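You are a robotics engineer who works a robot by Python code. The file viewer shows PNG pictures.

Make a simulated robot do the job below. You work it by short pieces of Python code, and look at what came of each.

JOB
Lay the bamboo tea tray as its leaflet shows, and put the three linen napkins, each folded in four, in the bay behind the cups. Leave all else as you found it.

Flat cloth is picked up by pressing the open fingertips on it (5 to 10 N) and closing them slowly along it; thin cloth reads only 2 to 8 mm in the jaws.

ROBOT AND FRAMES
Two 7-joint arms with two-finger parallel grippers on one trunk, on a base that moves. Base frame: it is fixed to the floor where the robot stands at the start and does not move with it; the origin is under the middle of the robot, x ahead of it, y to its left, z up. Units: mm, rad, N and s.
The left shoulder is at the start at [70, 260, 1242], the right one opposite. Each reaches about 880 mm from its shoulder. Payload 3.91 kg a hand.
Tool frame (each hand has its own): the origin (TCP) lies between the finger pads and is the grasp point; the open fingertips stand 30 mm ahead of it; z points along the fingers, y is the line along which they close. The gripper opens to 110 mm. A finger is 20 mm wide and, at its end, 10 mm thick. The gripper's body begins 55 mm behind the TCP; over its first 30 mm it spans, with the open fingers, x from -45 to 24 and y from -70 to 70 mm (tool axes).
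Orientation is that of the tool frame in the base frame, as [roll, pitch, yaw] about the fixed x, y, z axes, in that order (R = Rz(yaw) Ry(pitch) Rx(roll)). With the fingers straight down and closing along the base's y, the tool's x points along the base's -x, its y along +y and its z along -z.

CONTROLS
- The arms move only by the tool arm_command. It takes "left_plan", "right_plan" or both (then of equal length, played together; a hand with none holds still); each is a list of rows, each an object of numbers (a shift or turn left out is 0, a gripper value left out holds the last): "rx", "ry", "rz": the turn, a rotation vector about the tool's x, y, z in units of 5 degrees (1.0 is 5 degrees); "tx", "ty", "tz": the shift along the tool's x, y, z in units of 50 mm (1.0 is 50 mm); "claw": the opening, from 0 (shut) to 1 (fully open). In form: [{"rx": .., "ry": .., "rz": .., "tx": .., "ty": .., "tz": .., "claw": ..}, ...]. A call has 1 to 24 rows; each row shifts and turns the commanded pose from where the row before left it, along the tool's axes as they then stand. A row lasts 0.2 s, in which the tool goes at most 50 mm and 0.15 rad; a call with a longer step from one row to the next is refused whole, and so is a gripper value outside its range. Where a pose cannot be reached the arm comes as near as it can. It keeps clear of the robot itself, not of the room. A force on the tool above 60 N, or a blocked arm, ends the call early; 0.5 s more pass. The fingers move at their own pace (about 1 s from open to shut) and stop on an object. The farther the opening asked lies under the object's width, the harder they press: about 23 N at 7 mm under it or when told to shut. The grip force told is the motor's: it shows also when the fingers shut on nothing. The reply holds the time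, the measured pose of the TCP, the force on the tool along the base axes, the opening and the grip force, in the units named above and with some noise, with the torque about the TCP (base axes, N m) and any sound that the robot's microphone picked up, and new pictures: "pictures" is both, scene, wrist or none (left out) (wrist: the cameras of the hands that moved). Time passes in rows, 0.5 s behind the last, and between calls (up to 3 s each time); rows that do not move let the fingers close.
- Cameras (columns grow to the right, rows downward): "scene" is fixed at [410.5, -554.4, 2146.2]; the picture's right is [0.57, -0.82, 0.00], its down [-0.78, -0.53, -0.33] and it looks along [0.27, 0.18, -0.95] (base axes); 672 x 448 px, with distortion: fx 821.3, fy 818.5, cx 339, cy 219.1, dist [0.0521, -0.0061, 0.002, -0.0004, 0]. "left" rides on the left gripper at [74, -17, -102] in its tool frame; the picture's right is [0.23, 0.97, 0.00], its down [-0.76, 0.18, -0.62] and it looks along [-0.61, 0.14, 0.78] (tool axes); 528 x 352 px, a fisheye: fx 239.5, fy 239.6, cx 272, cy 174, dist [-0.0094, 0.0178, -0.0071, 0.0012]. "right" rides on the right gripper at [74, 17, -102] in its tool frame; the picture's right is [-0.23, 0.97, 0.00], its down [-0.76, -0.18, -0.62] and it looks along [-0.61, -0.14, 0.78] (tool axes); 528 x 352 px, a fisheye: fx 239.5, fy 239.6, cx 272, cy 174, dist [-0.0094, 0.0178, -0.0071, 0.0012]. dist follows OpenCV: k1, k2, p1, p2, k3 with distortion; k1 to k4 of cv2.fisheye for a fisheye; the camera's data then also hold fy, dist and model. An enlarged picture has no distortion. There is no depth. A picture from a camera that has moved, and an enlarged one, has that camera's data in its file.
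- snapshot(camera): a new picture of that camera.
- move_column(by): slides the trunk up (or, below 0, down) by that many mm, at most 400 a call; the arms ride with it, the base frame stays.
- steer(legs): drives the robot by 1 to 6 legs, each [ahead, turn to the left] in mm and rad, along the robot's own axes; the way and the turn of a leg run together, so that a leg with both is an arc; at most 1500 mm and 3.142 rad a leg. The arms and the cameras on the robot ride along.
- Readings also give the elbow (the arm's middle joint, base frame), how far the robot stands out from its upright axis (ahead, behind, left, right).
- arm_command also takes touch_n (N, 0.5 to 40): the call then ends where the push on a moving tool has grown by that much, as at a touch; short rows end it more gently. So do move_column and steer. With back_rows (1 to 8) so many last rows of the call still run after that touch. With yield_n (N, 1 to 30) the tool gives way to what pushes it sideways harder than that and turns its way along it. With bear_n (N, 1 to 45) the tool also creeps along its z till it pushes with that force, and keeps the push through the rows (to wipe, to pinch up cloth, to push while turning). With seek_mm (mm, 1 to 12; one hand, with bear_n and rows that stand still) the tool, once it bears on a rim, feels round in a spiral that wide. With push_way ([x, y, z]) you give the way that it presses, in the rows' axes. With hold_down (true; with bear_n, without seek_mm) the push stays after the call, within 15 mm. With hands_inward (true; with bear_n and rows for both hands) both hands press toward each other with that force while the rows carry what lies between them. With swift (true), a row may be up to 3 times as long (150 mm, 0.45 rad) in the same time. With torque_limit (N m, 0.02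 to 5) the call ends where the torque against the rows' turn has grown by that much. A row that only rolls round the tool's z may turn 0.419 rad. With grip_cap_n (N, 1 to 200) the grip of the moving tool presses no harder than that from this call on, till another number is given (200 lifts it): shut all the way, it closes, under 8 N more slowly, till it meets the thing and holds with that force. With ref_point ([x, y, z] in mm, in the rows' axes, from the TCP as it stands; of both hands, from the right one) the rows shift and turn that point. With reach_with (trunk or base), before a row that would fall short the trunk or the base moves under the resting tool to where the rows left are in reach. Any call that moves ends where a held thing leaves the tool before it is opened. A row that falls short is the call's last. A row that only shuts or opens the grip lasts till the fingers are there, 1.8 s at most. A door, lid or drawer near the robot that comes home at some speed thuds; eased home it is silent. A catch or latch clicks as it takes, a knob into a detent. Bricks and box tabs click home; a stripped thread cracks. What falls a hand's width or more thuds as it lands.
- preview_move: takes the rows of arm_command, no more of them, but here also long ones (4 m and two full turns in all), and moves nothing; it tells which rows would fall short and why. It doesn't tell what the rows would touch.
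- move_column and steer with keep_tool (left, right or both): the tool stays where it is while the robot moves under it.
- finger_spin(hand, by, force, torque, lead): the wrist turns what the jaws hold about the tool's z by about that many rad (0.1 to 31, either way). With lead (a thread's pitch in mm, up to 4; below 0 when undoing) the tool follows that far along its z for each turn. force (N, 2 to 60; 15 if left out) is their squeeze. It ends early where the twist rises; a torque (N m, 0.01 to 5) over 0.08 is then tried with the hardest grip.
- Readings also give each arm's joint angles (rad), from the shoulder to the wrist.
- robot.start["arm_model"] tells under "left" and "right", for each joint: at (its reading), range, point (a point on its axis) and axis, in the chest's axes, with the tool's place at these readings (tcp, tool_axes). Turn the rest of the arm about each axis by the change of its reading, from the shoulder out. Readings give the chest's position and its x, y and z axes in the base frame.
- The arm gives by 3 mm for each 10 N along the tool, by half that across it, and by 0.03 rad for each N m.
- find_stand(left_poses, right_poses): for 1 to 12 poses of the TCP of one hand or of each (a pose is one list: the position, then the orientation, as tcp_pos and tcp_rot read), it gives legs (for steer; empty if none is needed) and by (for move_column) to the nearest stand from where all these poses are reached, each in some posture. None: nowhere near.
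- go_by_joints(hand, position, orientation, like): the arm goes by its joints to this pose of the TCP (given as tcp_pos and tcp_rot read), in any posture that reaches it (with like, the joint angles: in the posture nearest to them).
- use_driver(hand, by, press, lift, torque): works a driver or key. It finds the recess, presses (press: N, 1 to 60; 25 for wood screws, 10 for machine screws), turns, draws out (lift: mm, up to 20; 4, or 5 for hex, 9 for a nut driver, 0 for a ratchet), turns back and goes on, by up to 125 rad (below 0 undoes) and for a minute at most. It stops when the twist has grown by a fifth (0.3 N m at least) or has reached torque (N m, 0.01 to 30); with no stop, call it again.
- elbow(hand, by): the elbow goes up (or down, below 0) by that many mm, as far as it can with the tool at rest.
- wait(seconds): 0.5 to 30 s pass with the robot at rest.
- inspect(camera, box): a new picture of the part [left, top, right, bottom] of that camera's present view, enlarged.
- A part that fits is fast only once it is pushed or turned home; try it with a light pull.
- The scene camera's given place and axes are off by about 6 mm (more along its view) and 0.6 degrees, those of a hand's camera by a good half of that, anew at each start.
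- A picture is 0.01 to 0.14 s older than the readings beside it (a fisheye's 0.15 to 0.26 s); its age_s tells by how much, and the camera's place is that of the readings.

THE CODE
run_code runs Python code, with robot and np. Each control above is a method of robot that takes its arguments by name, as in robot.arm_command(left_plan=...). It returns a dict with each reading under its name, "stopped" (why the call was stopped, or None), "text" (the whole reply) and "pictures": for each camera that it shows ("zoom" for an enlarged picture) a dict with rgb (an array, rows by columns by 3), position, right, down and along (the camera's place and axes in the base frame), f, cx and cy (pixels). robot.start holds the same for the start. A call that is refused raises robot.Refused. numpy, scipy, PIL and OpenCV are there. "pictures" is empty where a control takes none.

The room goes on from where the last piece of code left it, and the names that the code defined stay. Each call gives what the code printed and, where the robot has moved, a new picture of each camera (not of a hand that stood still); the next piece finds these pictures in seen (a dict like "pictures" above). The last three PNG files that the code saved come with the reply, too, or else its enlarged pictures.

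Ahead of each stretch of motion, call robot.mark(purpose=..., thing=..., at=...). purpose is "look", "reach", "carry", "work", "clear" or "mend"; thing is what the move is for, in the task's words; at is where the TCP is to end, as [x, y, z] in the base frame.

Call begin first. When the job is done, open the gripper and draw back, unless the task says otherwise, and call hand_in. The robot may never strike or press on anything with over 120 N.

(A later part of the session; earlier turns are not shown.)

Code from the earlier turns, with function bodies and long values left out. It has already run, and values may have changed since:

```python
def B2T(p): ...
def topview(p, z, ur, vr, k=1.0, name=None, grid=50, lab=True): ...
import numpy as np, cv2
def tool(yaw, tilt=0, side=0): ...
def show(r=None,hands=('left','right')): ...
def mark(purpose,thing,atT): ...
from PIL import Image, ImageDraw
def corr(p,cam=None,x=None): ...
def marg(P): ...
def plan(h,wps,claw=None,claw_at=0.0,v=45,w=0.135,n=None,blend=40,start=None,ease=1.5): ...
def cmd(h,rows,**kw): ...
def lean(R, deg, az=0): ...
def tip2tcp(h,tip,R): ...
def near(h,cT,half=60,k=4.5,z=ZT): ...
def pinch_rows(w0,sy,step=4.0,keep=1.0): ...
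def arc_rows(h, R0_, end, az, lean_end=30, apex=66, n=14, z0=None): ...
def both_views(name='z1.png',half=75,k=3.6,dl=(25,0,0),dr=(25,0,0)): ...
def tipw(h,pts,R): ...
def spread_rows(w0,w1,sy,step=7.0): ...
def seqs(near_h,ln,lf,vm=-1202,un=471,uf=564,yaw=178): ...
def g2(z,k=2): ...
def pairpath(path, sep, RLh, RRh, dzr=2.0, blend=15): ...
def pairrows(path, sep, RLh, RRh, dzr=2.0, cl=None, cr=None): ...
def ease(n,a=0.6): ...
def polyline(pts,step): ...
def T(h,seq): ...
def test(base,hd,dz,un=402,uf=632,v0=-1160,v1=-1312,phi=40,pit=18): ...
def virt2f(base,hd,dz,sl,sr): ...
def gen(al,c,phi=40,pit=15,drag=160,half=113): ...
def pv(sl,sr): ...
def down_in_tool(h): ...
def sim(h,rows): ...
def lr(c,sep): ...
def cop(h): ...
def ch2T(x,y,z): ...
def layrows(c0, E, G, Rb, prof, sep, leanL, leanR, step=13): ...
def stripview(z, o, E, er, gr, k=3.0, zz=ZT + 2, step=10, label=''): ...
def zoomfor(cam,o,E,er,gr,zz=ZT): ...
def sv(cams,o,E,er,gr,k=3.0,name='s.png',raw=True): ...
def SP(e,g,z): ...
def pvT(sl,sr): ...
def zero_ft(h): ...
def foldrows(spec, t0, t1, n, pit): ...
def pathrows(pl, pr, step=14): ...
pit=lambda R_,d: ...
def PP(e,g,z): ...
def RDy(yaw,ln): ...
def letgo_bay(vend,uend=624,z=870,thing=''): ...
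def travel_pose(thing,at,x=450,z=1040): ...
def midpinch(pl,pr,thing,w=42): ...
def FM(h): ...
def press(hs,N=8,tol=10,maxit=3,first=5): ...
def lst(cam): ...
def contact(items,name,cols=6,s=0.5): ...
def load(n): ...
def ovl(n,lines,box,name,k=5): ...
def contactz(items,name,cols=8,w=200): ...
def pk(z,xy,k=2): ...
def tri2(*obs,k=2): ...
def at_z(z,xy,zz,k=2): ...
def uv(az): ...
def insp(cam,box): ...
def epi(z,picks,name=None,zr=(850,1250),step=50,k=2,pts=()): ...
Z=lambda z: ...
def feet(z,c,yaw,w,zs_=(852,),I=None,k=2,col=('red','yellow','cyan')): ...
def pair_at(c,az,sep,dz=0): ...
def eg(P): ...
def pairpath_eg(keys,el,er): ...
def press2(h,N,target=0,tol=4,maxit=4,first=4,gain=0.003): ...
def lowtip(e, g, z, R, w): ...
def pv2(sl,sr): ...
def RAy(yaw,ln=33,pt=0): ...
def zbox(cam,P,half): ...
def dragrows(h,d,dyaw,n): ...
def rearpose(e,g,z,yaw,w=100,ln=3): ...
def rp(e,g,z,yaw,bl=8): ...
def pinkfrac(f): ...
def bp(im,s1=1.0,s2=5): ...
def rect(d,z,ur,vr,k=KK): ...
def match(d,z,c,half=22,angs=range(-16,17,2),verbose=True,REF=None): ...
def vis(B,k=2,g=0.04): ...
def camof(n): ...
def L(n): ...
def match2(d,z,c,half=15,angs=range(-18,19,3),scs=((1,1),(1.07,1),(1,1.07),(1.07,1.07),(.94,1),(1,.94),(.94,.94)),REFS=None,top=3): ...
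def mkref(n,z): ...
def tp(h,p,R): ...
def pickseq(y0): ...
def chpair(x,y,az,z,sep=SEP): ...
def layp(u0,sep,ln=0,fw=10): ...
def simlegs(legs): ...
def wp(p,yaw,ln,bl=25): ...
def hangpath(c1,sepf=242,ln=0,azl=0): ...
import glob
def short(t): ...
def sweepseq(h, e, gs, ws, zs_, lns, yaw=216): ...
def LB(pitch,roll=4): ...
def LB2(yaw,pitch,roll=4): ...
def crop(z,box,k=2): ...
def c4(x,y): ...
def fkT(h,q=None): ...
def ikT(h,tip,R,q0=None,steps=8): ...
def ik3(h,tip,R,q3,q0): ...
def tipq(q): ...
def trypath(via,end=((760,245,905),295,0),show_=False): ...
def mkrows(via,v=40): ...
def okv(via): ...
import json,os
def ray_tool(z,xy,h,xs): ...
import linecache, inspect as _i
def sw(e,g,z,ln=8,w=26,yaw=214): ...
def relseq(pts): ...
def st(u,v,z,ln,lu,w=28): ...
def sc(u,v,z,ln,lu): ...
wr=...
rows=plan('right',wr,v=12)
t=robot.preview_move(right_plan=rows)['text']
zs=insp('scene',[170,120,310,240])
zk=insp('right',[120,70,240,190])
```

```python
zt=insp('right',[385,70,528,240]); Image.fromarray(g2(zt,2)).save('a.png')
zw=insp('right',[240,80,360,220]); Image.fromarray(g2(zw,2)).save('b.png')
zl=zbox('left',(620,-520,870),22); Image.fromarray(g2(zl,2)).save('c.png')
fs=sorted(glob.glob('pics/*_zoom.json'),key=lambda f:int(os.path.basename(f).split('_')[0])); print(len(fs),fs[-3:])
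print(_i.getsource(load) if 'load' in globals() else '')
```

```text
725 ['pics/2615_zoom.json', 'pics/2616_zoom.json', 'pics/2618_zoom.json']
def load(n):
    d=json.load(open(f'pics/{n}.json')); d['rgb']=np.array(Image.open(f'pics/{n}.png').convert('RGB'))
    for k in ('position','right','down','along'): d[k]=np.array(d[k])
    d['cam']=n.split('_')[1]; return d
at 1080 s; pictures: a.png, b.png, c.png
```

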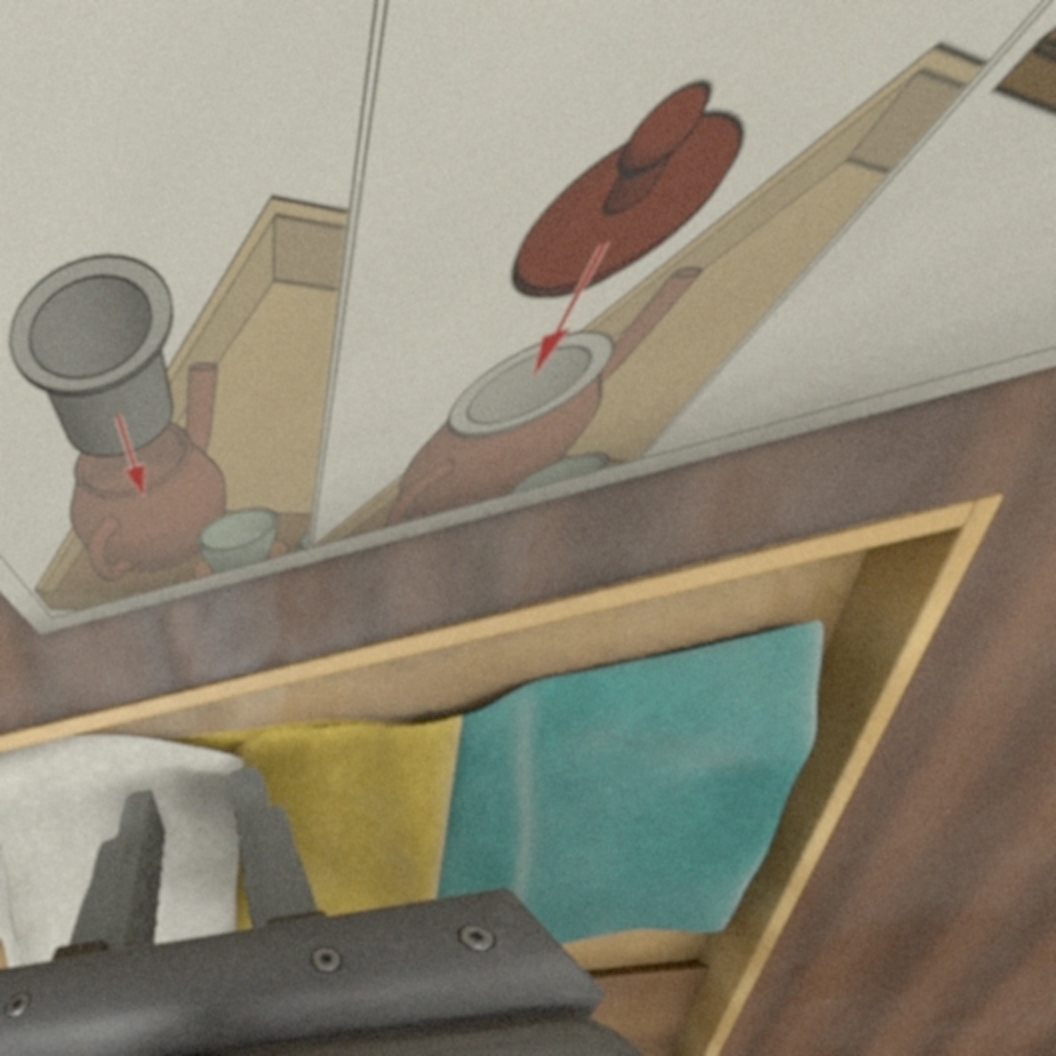

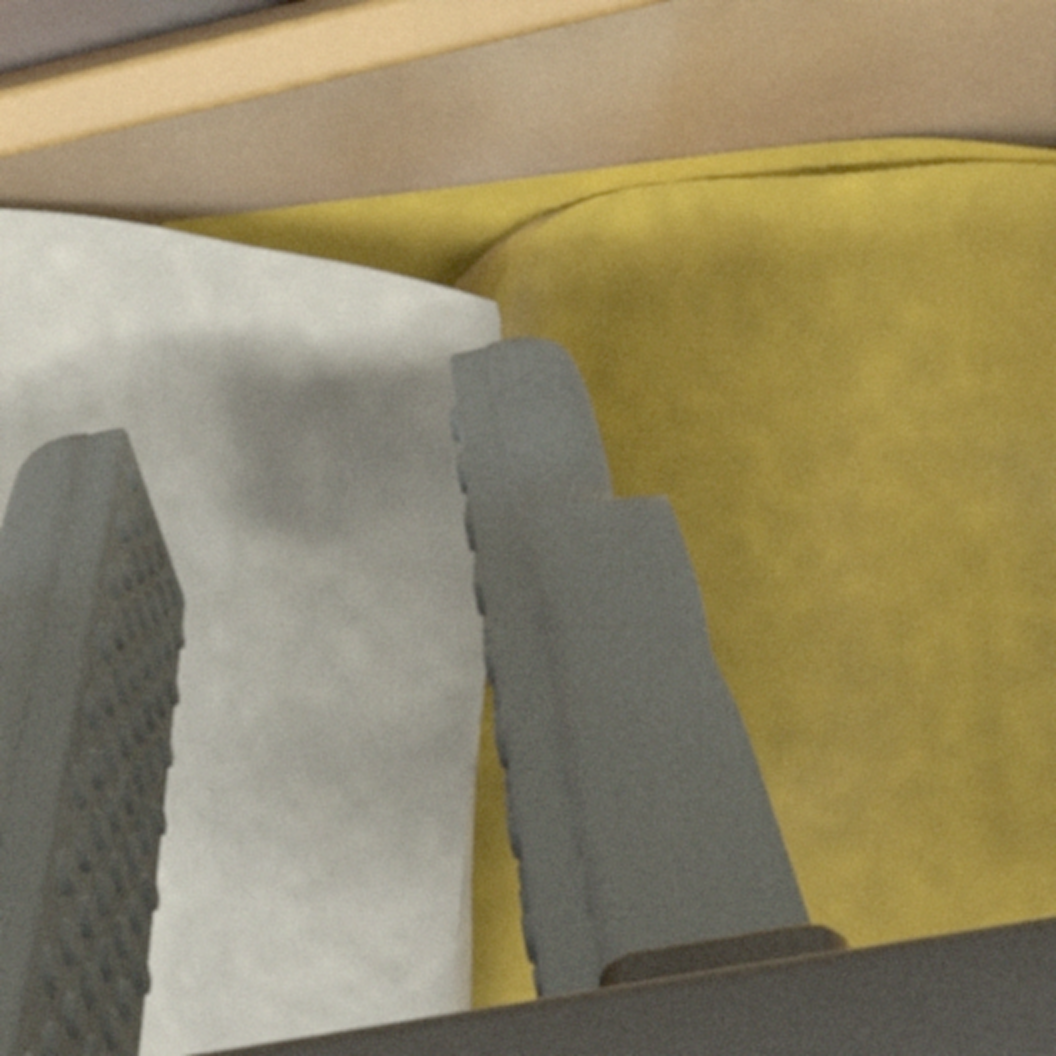

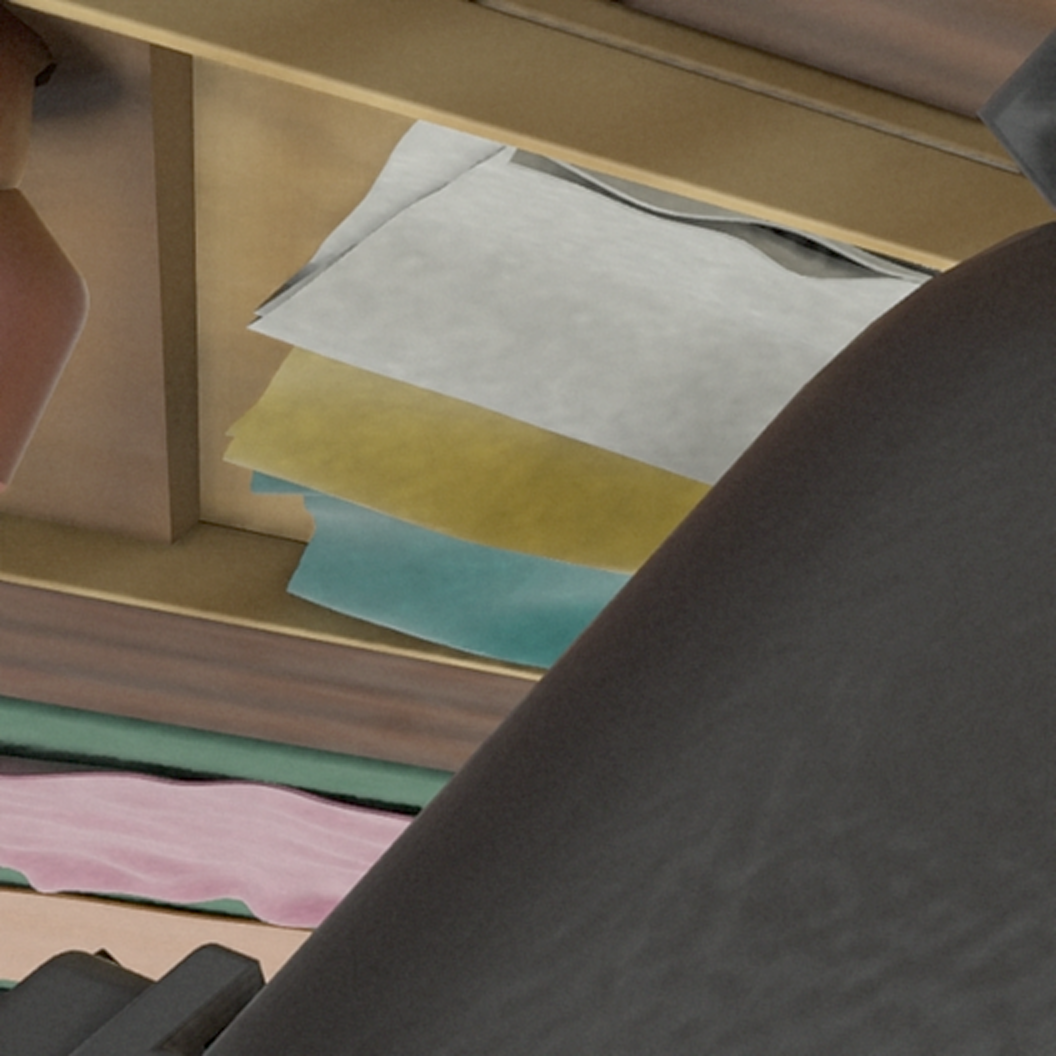

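```python
def sb(u,v,z,ln=12,lu=9,w=28):
    # P is the pad edge of the finger on the -v side
    R=lean(RDy(180,ln),lu,0); y=B2T(R[:,1]); return tip2tcp('right',np.array([u,v,z])-y*w/2,R),R
wr=[sb(669,-494,888,8,10)+(6,),sb(668,-495,874)+(4,),sb(668,-470,874)]
rows=plan('right',wr,v=6); t=robot.preview_move(right_plan=rows)['text']; print(len(rows),t[:200])
if 'every row' in t:
    mark('mend','white napkin',sb(668,-462,874)[0]); r=cmd('right',rows); show(r,['right'])
    zs=insp('scene',[170,120,310,240]); topview(corr(zs),863,(520,730),(-520,-290),k=4,name='b.png',grid=20)
    z2=zbox('right',(660,-440,868),110); Image.fromarray(g2(z2,1.8)).save('a.png')
```

```text
11 every row is in reach
t 1082.8 stopped: None
right T [ 662.5 -463.6  904.5] yaw -178.3 z [0.156, 0.208, -0.966] F [ 1.   0.2 -0.3] M [-0.01  0.12  0.  ] w 27.8 g 0.1 q [ 1.72  1.14 -2.1   2.09 -0.93 -0.16 -0.6 ] elb [ 502. -700. 1251.]
  | right joints allow a turn about the tool's z of: [3.491, -2.443]
  | stops so far: 5, the hardest at 73 N
at 1083 s; pictures: scene, right, b.png, a.png
```

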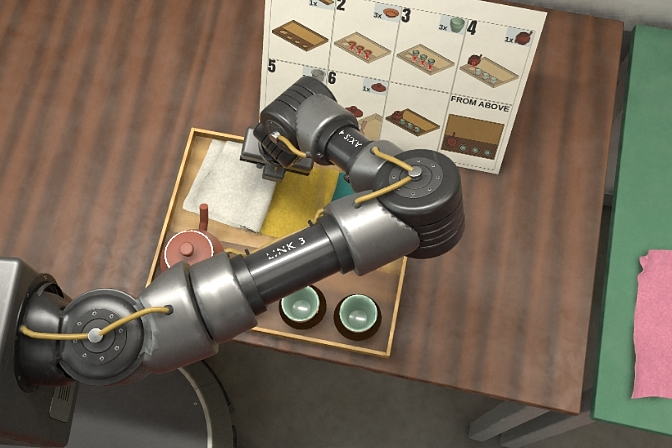

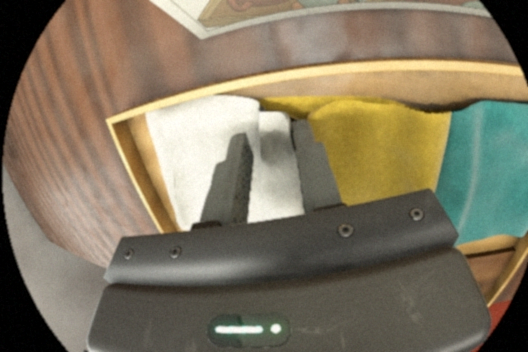

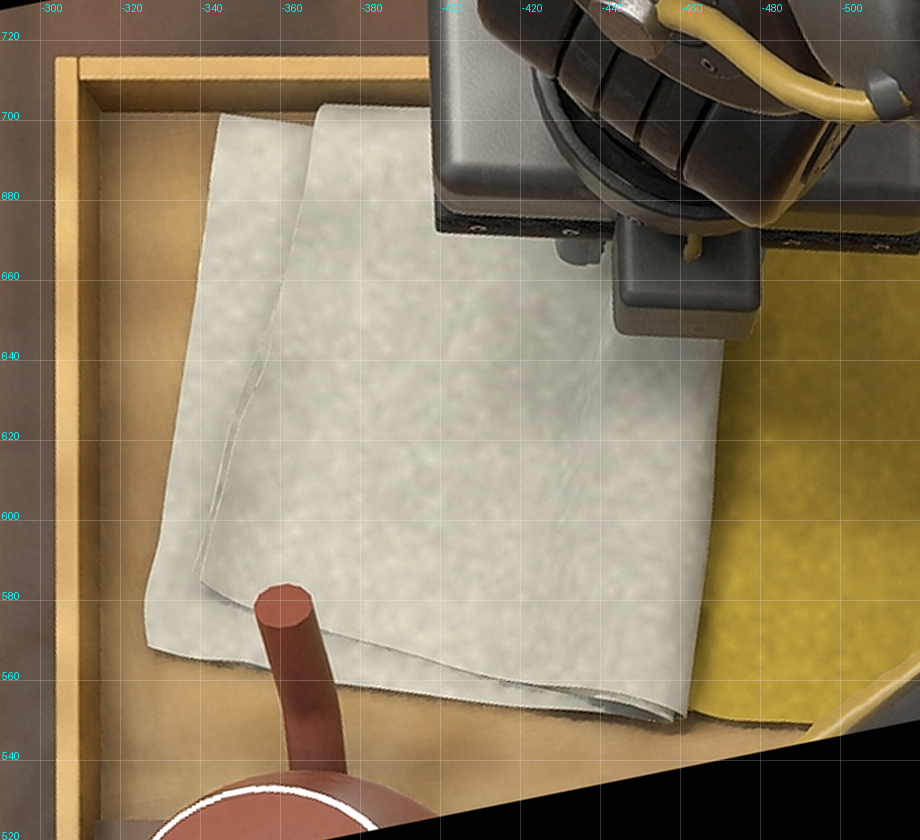

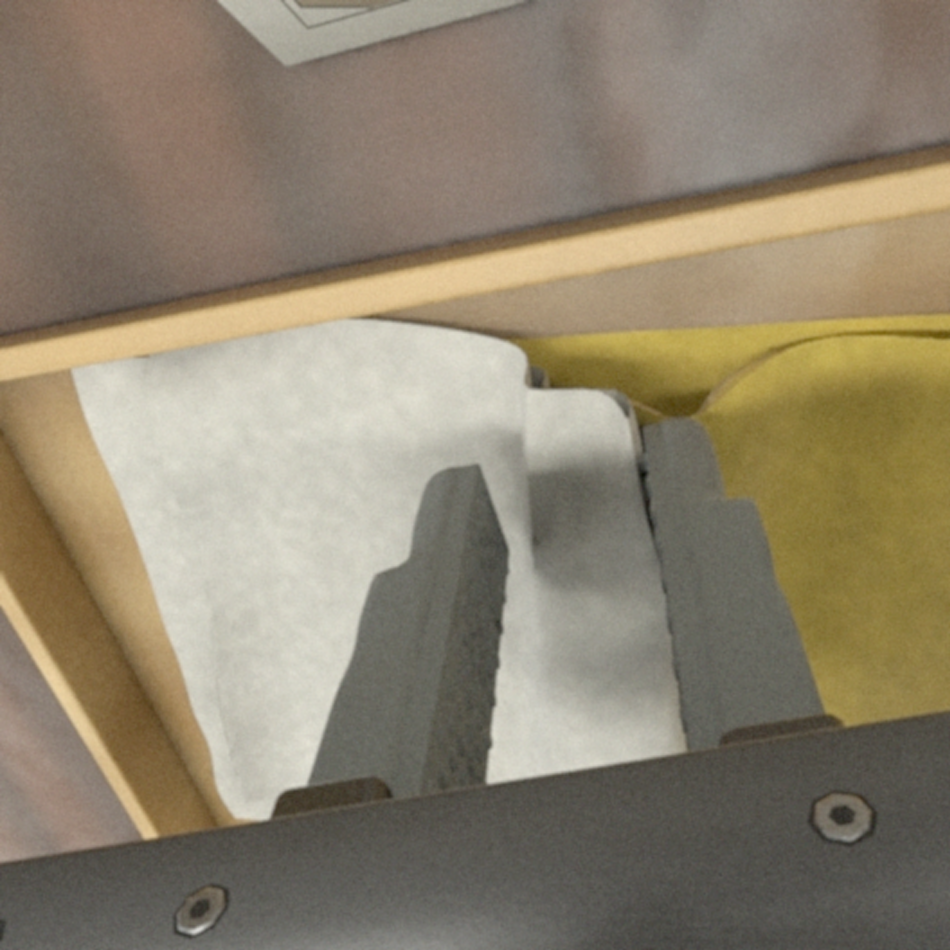

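```python
wr=[sb(668,-486,876)+(5,),sb(664,-494,905,8,8)]
rows=plan('right',wr,v=9); print(len(rows))
mark('clear','white napkin',wr[-1][0]); r=cmd('right',rows); show(r,['right'])
zs=insp('scene',[170,120,310,240]); topview(corr(zs),863,(520,730),(-520,-290),k=4,name='b.png',grid=20)
z2=zbox('right',(660,-450,868),80); Image.fromarray(g2(z2,1.8)).save('a.png')
zl=zbox('left',(640,-470,870),22); Image.fromarray(g2(zl,1.6)).save('c.png')
```

```text
7
t 1084.7 stopped: None
right T [ 659.9 -485.3  936.1] yaw -179.2 z [0.139, 0.141, -0.98] F [ 0.6  0.4 -0.7] M [-0.05  0.09 -0.01] w 27.8 g 0.2 q [ 1.82  1.16 -2.08  2.12 -1.09 -0.11 -0.56] elb [ 494. -705. 1267.]
  | right joints allow a turn about the tool's z of: [3.491, -2.443]
  | stops so far: 5, the hardest at 73 N
at 1085 s; pictures: scene, right, b.png, a.png, c.png
```

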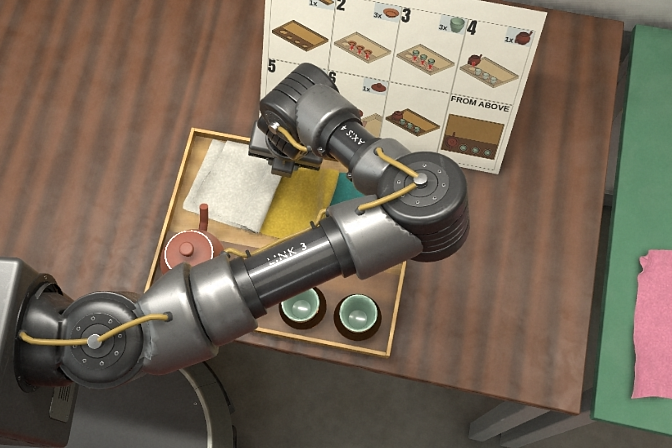

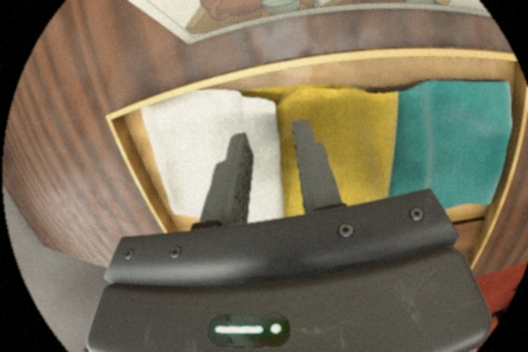

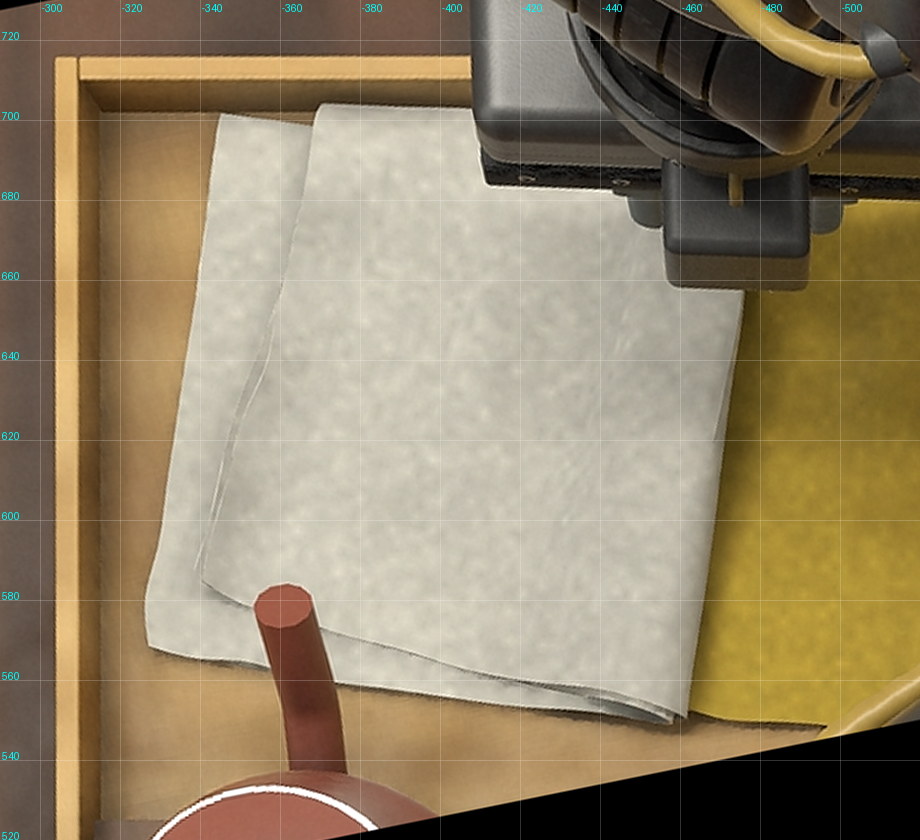

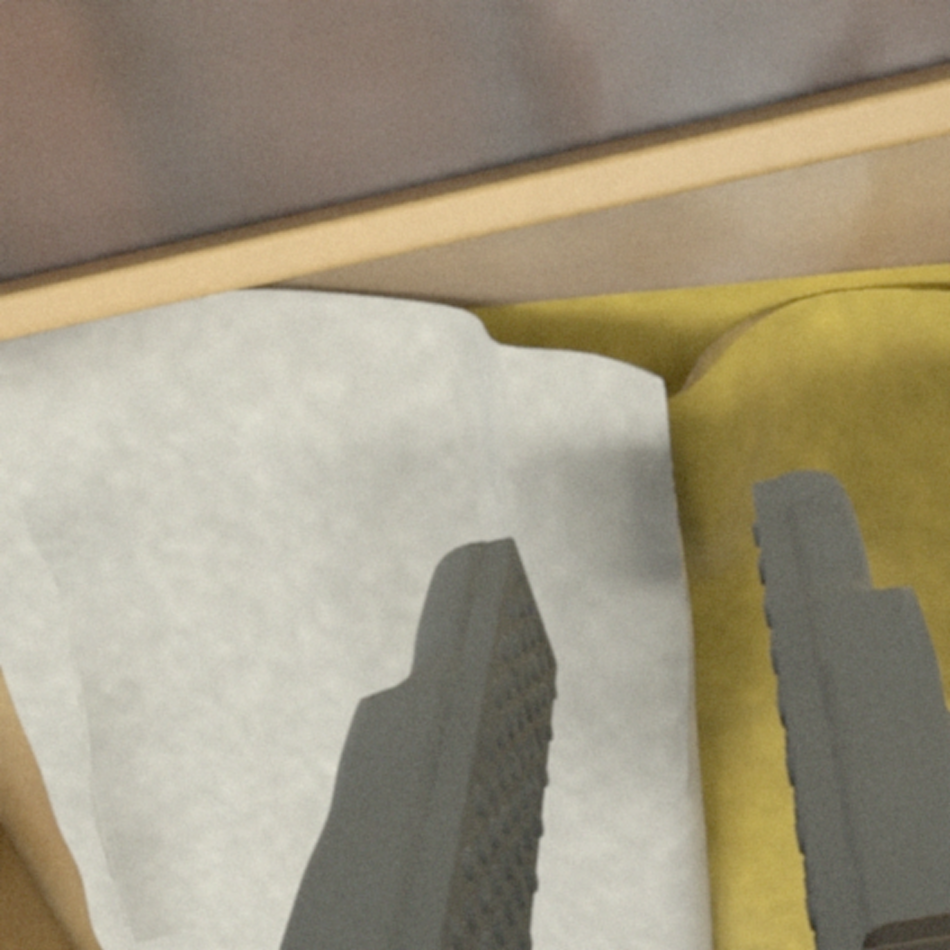

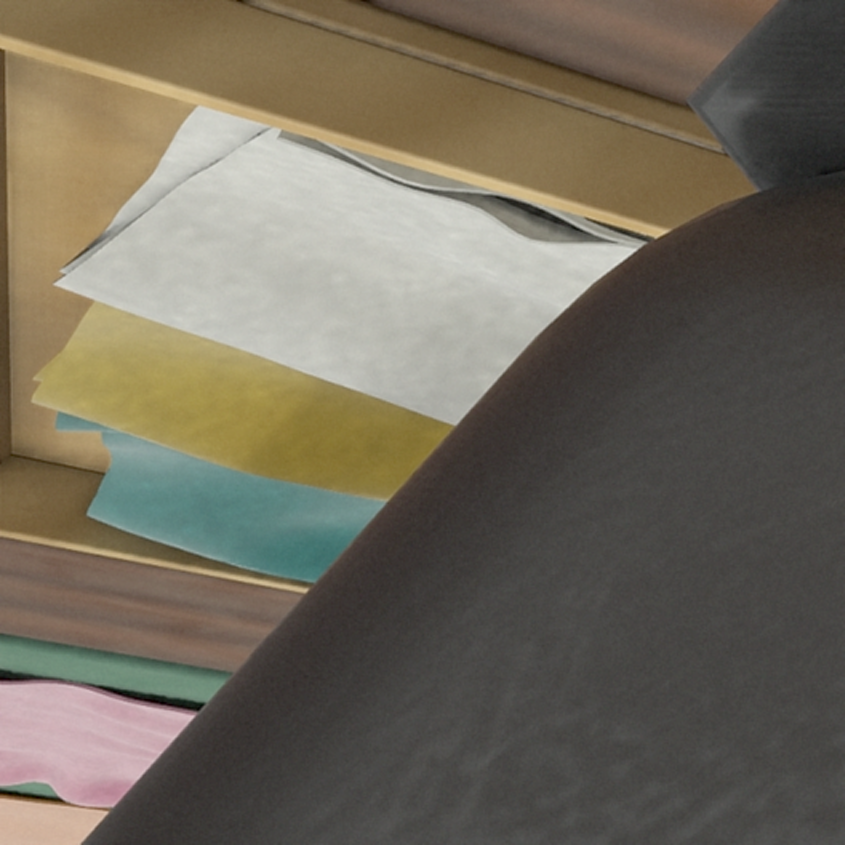

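```python
cands=[]
for f in fs:
    d=json.load(open(f)); pos=B2T(np.array(d['position'])); al=B2T(np.array(d['along']))
    P=pos+al*(862-pos[2])/al[2] if al[2]<-0.1 else None
    n=int(os.path.basename(f).split('_')[0])
    if P is not None and 540<P[0]<720 and -720<P[1]<-470 and n>1500: cands.append(n); print(n,pos.round(),P.round(),round(d['f']))
```

```text
1578 [ 157. -672. 2146.] [ 592. -587.  862.] 3818
1601 [ 157. -672. 2146.] [ 592. -587.  862.] 3684
1603 [ 157. -672. 2146.] [ 592. -587.  862.] 2546
1610 [ 157. -672. 2146.] [ 592. -587.  862.] 2626
1614 [ 157. -672. 2146.] [ 592. -587.  862.] 8336
1616 [ 527. -784. 1170.] [ 578. -546.  862.] 1970
1618 [ 157. -672. 2146.] [ 592. -587.  862.] 3290
1632 [ 679. -603. 1004.] [ 568. -578.  862.] 984
1640 [ 685. -610. 1033.] [ 551. -588.  862.] 755
1646 [ 679. -604. 1007.] [ 566. -578.  862.] 1081
1653 [ 685. -610. 1032.] [ 551. -588.  862.] 755
1660 [ 485. -588. 1024.] [ 642. -569.  862.] 951
1662 [ 759. -657. 1026.] [ 556. -666.  862.] 1214
1665 [ 485. -588. 1024.] [ 642. -569.  862.] 557
1668 [ 491. -591.  988.] [ 613. -577.  862.] 979
1670 [ 759. -657. 1026.] [ 556. -666.  862.] 1214
1673 [ 759. -657. 1026.] [ 556. -666.  862.] 913
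1678 [ 157. -672. 2146.] [ 592. -587.  862.] 1668
1684 [ 157. -672. 2146.] [ 592. -587.  862.] 1412
1760 [ 157. -672. 2146.] [ 592. -587.  862.] 4180
1761 [ 157. -672. 2146.] [ 592. -587.  862.] 4081
1788 [ 157. -672. 2146.] [ 592. -587.  862.] 2546
1815 [ 157. -672. 2146.] [ 592. -587.  862.] 2449
1820 [ 693. -651.  975.] [ 579. -554.  862.] 319
1822 [ 157. -672. 2146.] [ 592. -587.  862.] 2445
1829 [ 157. -672. 2146.] [ 592. -587.  862.] 3056
1875 [ 157. -672. 2146.] [ 592. -587.  862.] 9187
1880 [ 157. -672. 2146.] [ 592. -587.  862.] 6116
1885 [ 157. -672. 2146.] [ 592. -587.  862.] 2043
1890 [ 157. -672. 2146.] [ 592. -587.  862.] 3250
1896 [ 157. -672. 2146.] [ 592. -587.  862.] 3250
1903 [ 157. -672. 2146.] [ 592. -587.  862.] 3250
1932 [ 157. -672. 2146.] [ 592. -587.  862.] 1672
1938 [ 157. -672. 2146.] [ 592. -587.  862.] 1672
1944 [ 157. -672. 2146.] [ 592. -587.  862.] 2833
1953 [ 157. -672. 2146.] [ 592. -587.  862.] 1491
2015 [ 157. -672. 2146.] [ 592. -587.  862.] 1815
2023 [ 157. -672. 2146.] [ 592. -587.  862.] 4920
2048 [ 157. -672. 2146.] [ 592. -587.  862.] 1815
2053 [ 157. -672. 2146.] [ 592. -587.  862.] 7379
2068 [ 157. -672. 2146.] [ 592. -587.  862.] 7379
2078 [ 157. -672. 2146.] [ 592. -587.  862.] 2169
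2087 [ 157. -672. 2146.] [ 592. -587.  862.] 2196
2096 [ 157. -672. 2146.] [ 592. -587.  862.] 2335
2105 [ 157. -672. 2146.] [ 592. -587.  862.] 2335
2118 [ 157. -672. 2146.] [ 592. -587.  862.] 2335
2137 [ 157. -672. 2146.] [ 592. -587.  862.] 2449
2143 [ 157. -672. 2146.] [ 592. -587.  862.] 2158
2145 [ 685. -608.  986.] [ 562. -504.  862.] 334
2149 [ 683. -634.  980.] [ 566. -535.  862.] 433
2153 [ 157. -672. 2146.] [ 592. -587.  862.] 2158
2328 [ 157. -672. 2146.] [ 592. -587.  862.] 1675
2364 [ 157. -672. 2146.] [ 592. -587.  862.] 1941
2368 [ 157. -672. 2146.] [ 592. -587.  862.] 1415
2374 [ 157. -672. 2146.] [ 592. -587.  862.] 1672
2380 [ 157. -672. 2146.] [ 592. -587.  862.] 1672
2389 [ 157. -672. 2146.] [ 592. -587.  862.] 1672
2394 [ 157. -672. 2146.] [ 592. -587.  862.] 2629
2406 [ 157. -672. 2146.] [ 592. -587.  862.] 1491
2462 [ 157. -672. 2146.] [ 592. -587.  862.] 1815
2470 [ 157. -672. 2146.] [ 592. -587.  862.] 4920
2485 [ 157. -672. 2146.] [ 592. -587.  862.] 7379
2491 [ 157. -672. 2146.] [ 592. -587.  862.] 1815
2501 [ 157. -672. 2146.] [ 592. -587.  862.] 2170
2506 [ 157. -672. 2146.] [ 592. -587.  862.] 3352
2515 [ 157. -672. 2146.] [ 592. -587.  862.] 2197
2526 [ 157. -672. 2146.] [ 592. -587.  862.] 2336
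2537 [ 157. -672. 2146.] [ 592. -587.  862.] 2336
2549 [ 157. -672. 2146.] [ 592. -587.  862.] 2336
2564 [ 157. -672. 2146.] [ 592. -587.  862.] 2158
2569 [ 157. -672. 2146.] [ 592. -587.  862.] 2449
2579 [ 157. -672. 2146.] [ 592. -587.  862.] 2158
2587 [ 157. -672. 2146.] [ 592. -587.  862.] 2620
2596 [ 157. -672. 2146.] [ 592. -587.  862.] 2620
2603 [ 157. -672. 2146.] [ 592. -587.  862.] 2907
2605 [ 157. -672. 2146.] [ 592. -587.  862.] 2822
2613 [ 157. -672. 2146.] [ 592. -587.  862.] 3058
at 1085 s; pictures: none, as the robot has not moved
```

```python
d=load('1822_zoom'); d['cam']='scene'; topview(corr(d),862,(510,720),(-720,-510),k=4.5,name='a.png',grid=20)
d2=load('1829_zoom'); d2['cam']='scene'; Image.fromarray(g2(d2,1.5)).save('b.png')
d3=load('2153_zoom'); d3['cam']='scene'; topview(corr(d3),862,(510,720),(-720,-510),k=4.5,name='c.png',grid=20)
```

```text
at 1085 s; pictures: a.png, b.png, c.png
```

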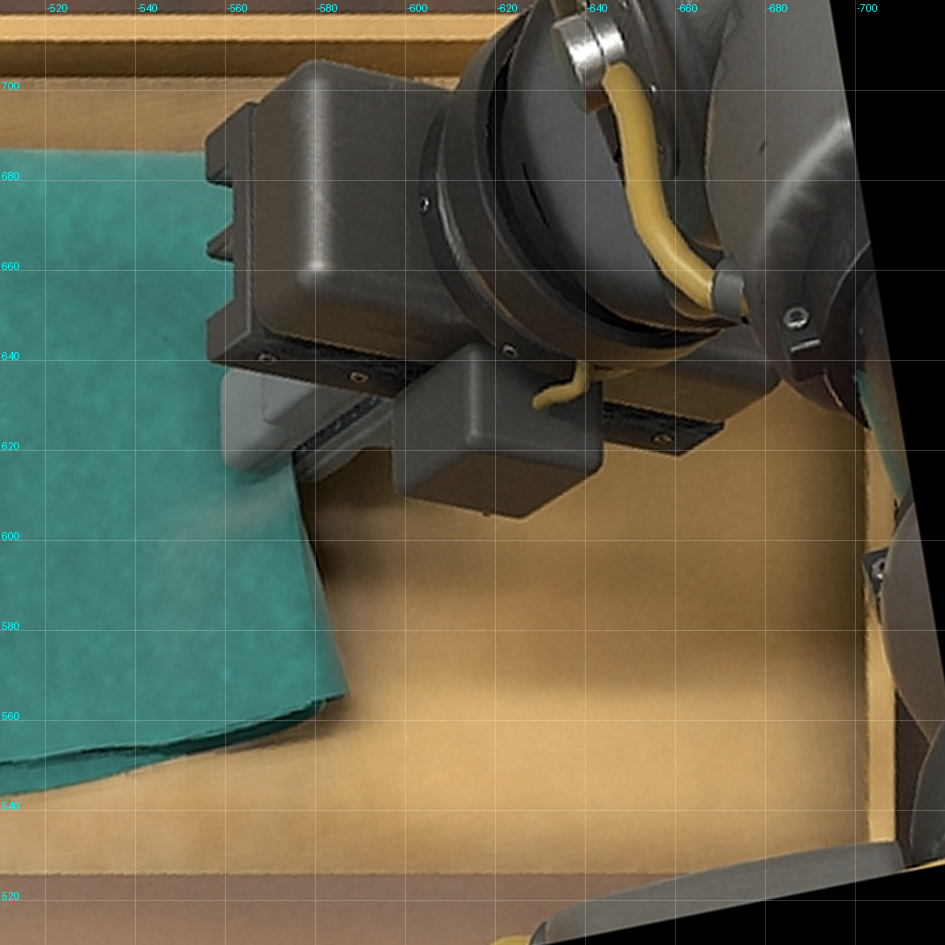

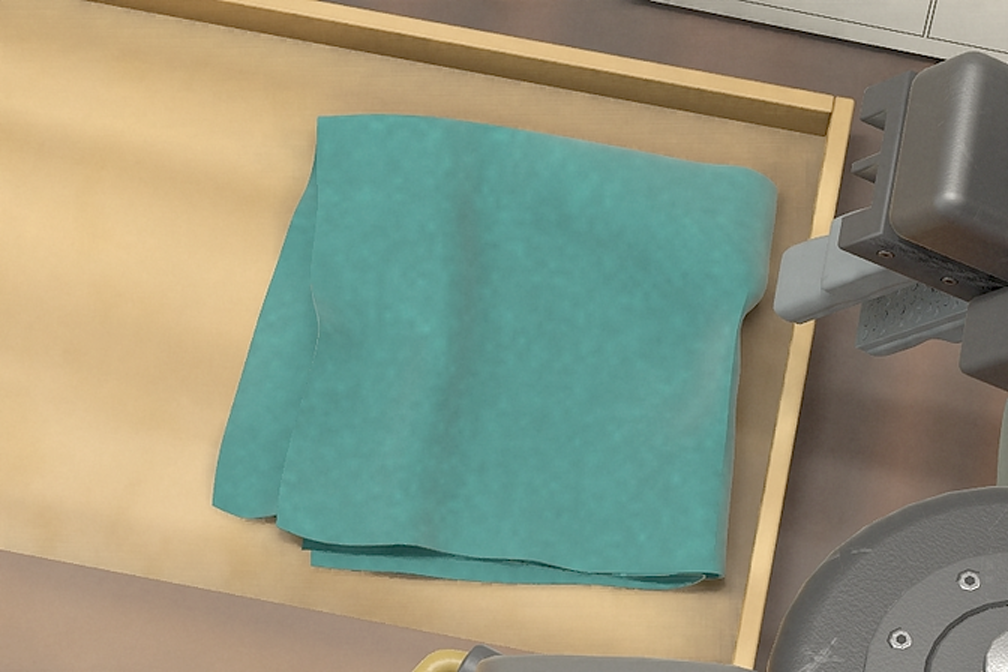

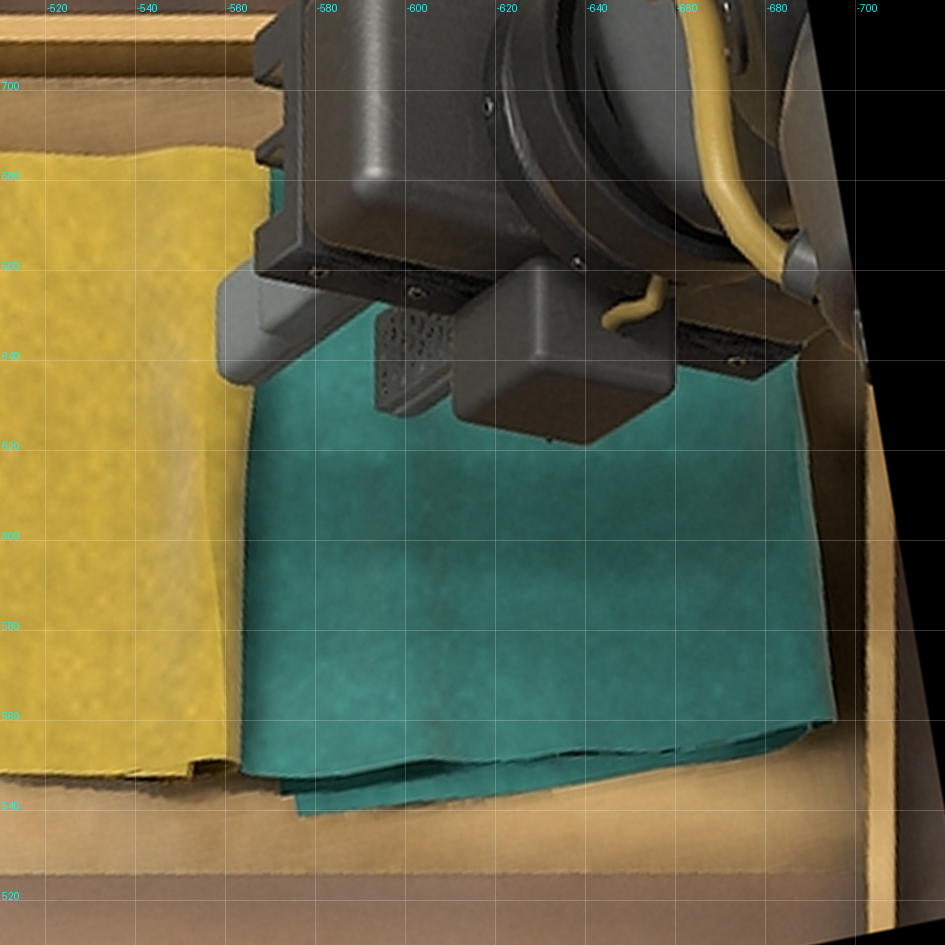

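```python
zA=zbox('right',(680,-470,875),55)
R1=lean(RDy(178,4),4,0)
wr=[(tip2tcp('right',(648,-455,945),R1),R1,15),(tip2tcp('right',(628,-395,985),R1),R1)]
rows=plan('right',wr,v=24,claw=80); t=robot.preview_move(right_plan=rows)['text']; print(len(rows),t[:100])
mark('clear','white napkin',tip2tcp('right',(560,-130,1030),tool(170))); r=cmd('right',rows); show(r,['right'])
zB=zbox('right',(680,-470,875),40)
Image.fromarray(g2(zA)).save('a.png'); Image.fromarray(g2(zB)).save('b.png')
zC=insp('right',[110,20,470,230]); Image.fromarray(g2(zC)).save('c.png')
```

```text
7 every row is in reach
t 1086.6 stopped: None
right T [ 625.3 -397.6 1013.5] yaw 178.3 z [0.07, 0.071, -0.995] F [ 0.3  0.1 -0.9] M [-0.    0.04 -0.01] w 80.4 g 0.0 q [ 2.01  0.89 -2.02  2.35 -1.23  0.05 -0.01] elb [ 554. -639. 1336.]
  | right joints allow a turn about the tool's z of: [2.967, -2.967]
  | stops so far: 5, the hardest at 73 N
at 1087 s; pictures: scene, right, a.png, b.png, c.png
```

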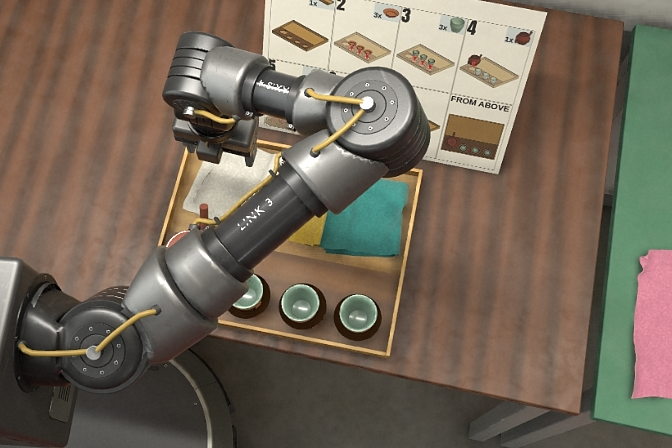

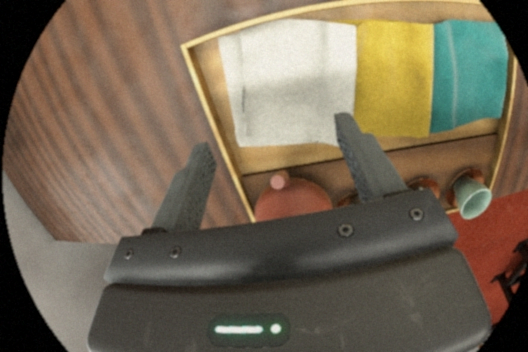

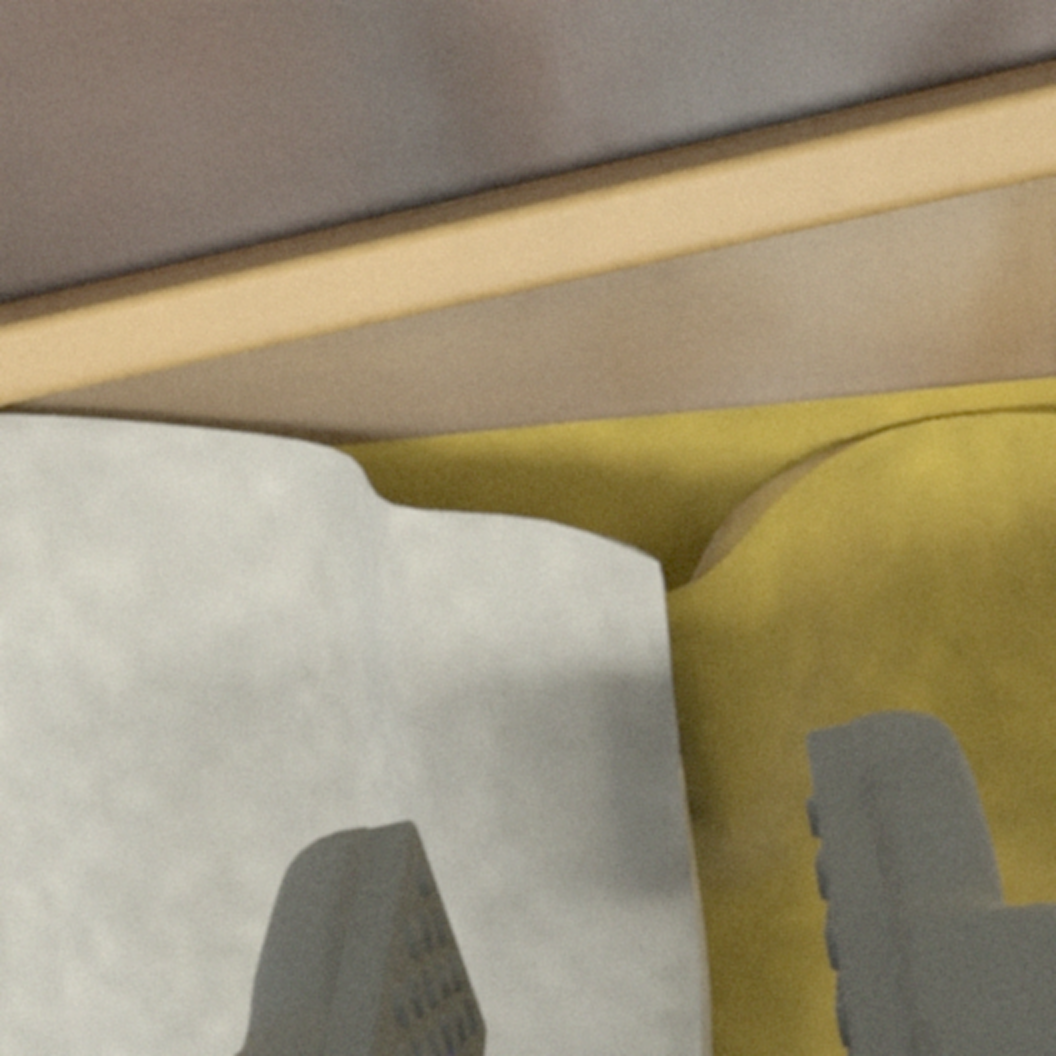

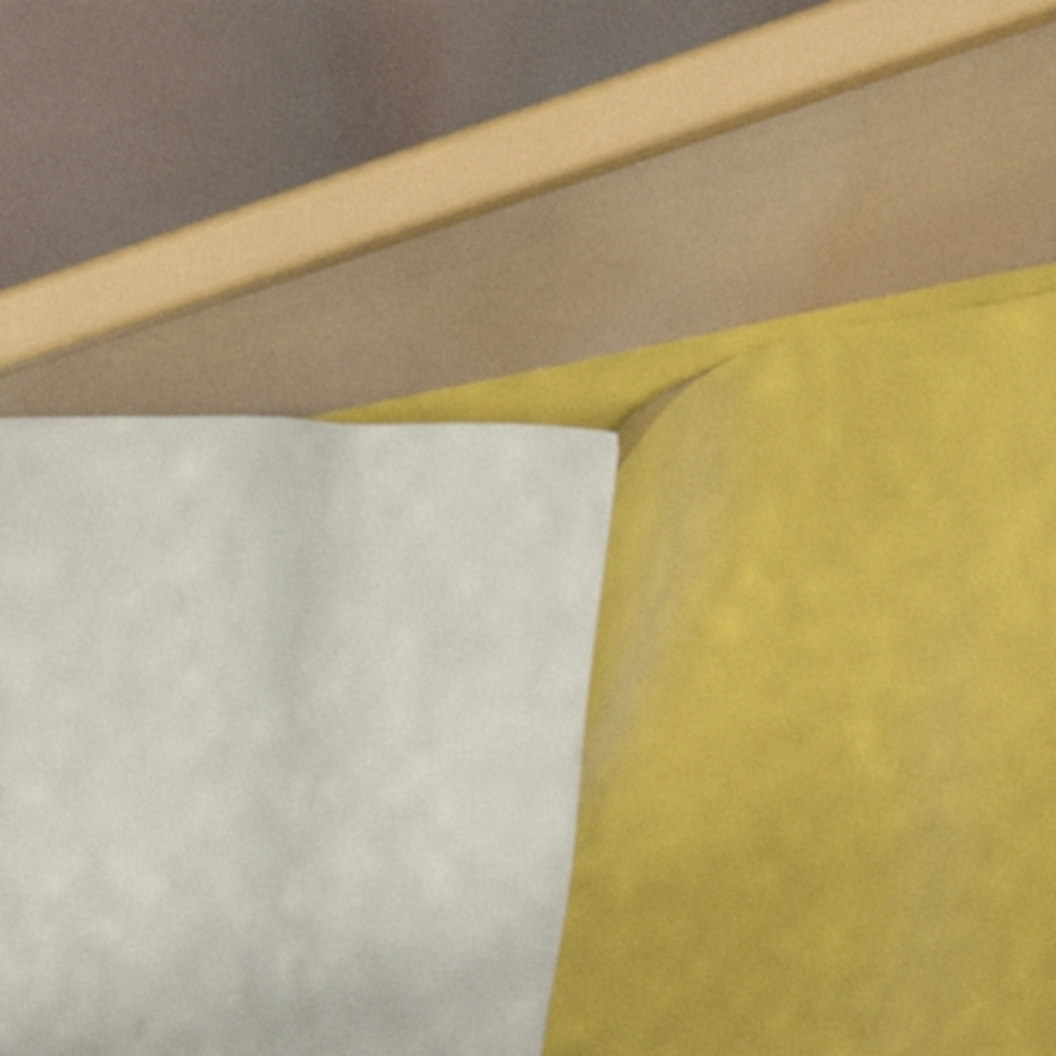

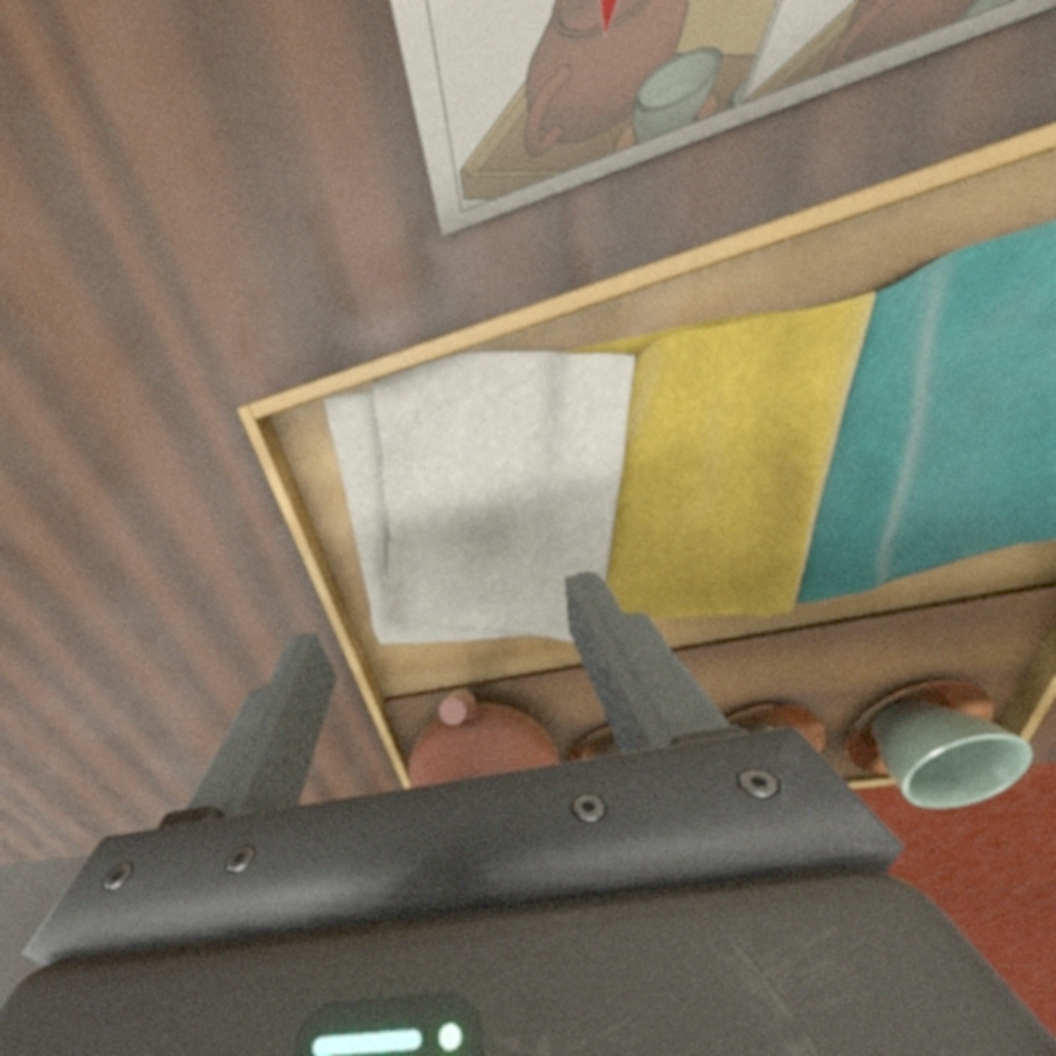

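```python
tri2((zA,(661,562)),(zB,(618,433)))
tri2((zA,(388,502)),(zB,(350,423)))
tri2((zA,(692,582)),(zB,(619,470)))
topview(corr(zC),864,(500,730),(-640,-290),k=3.5,name='a.png',grid=20)
```

```text
[ 681.6 -481.9  881.3] [0.2 0.2]
[ 689.1 -457.9  874. ] [0.1 0.1]
[ 678.3 -483.1  876.3] [0.2 0.2]
at 1087 s; pictures: a.png
```

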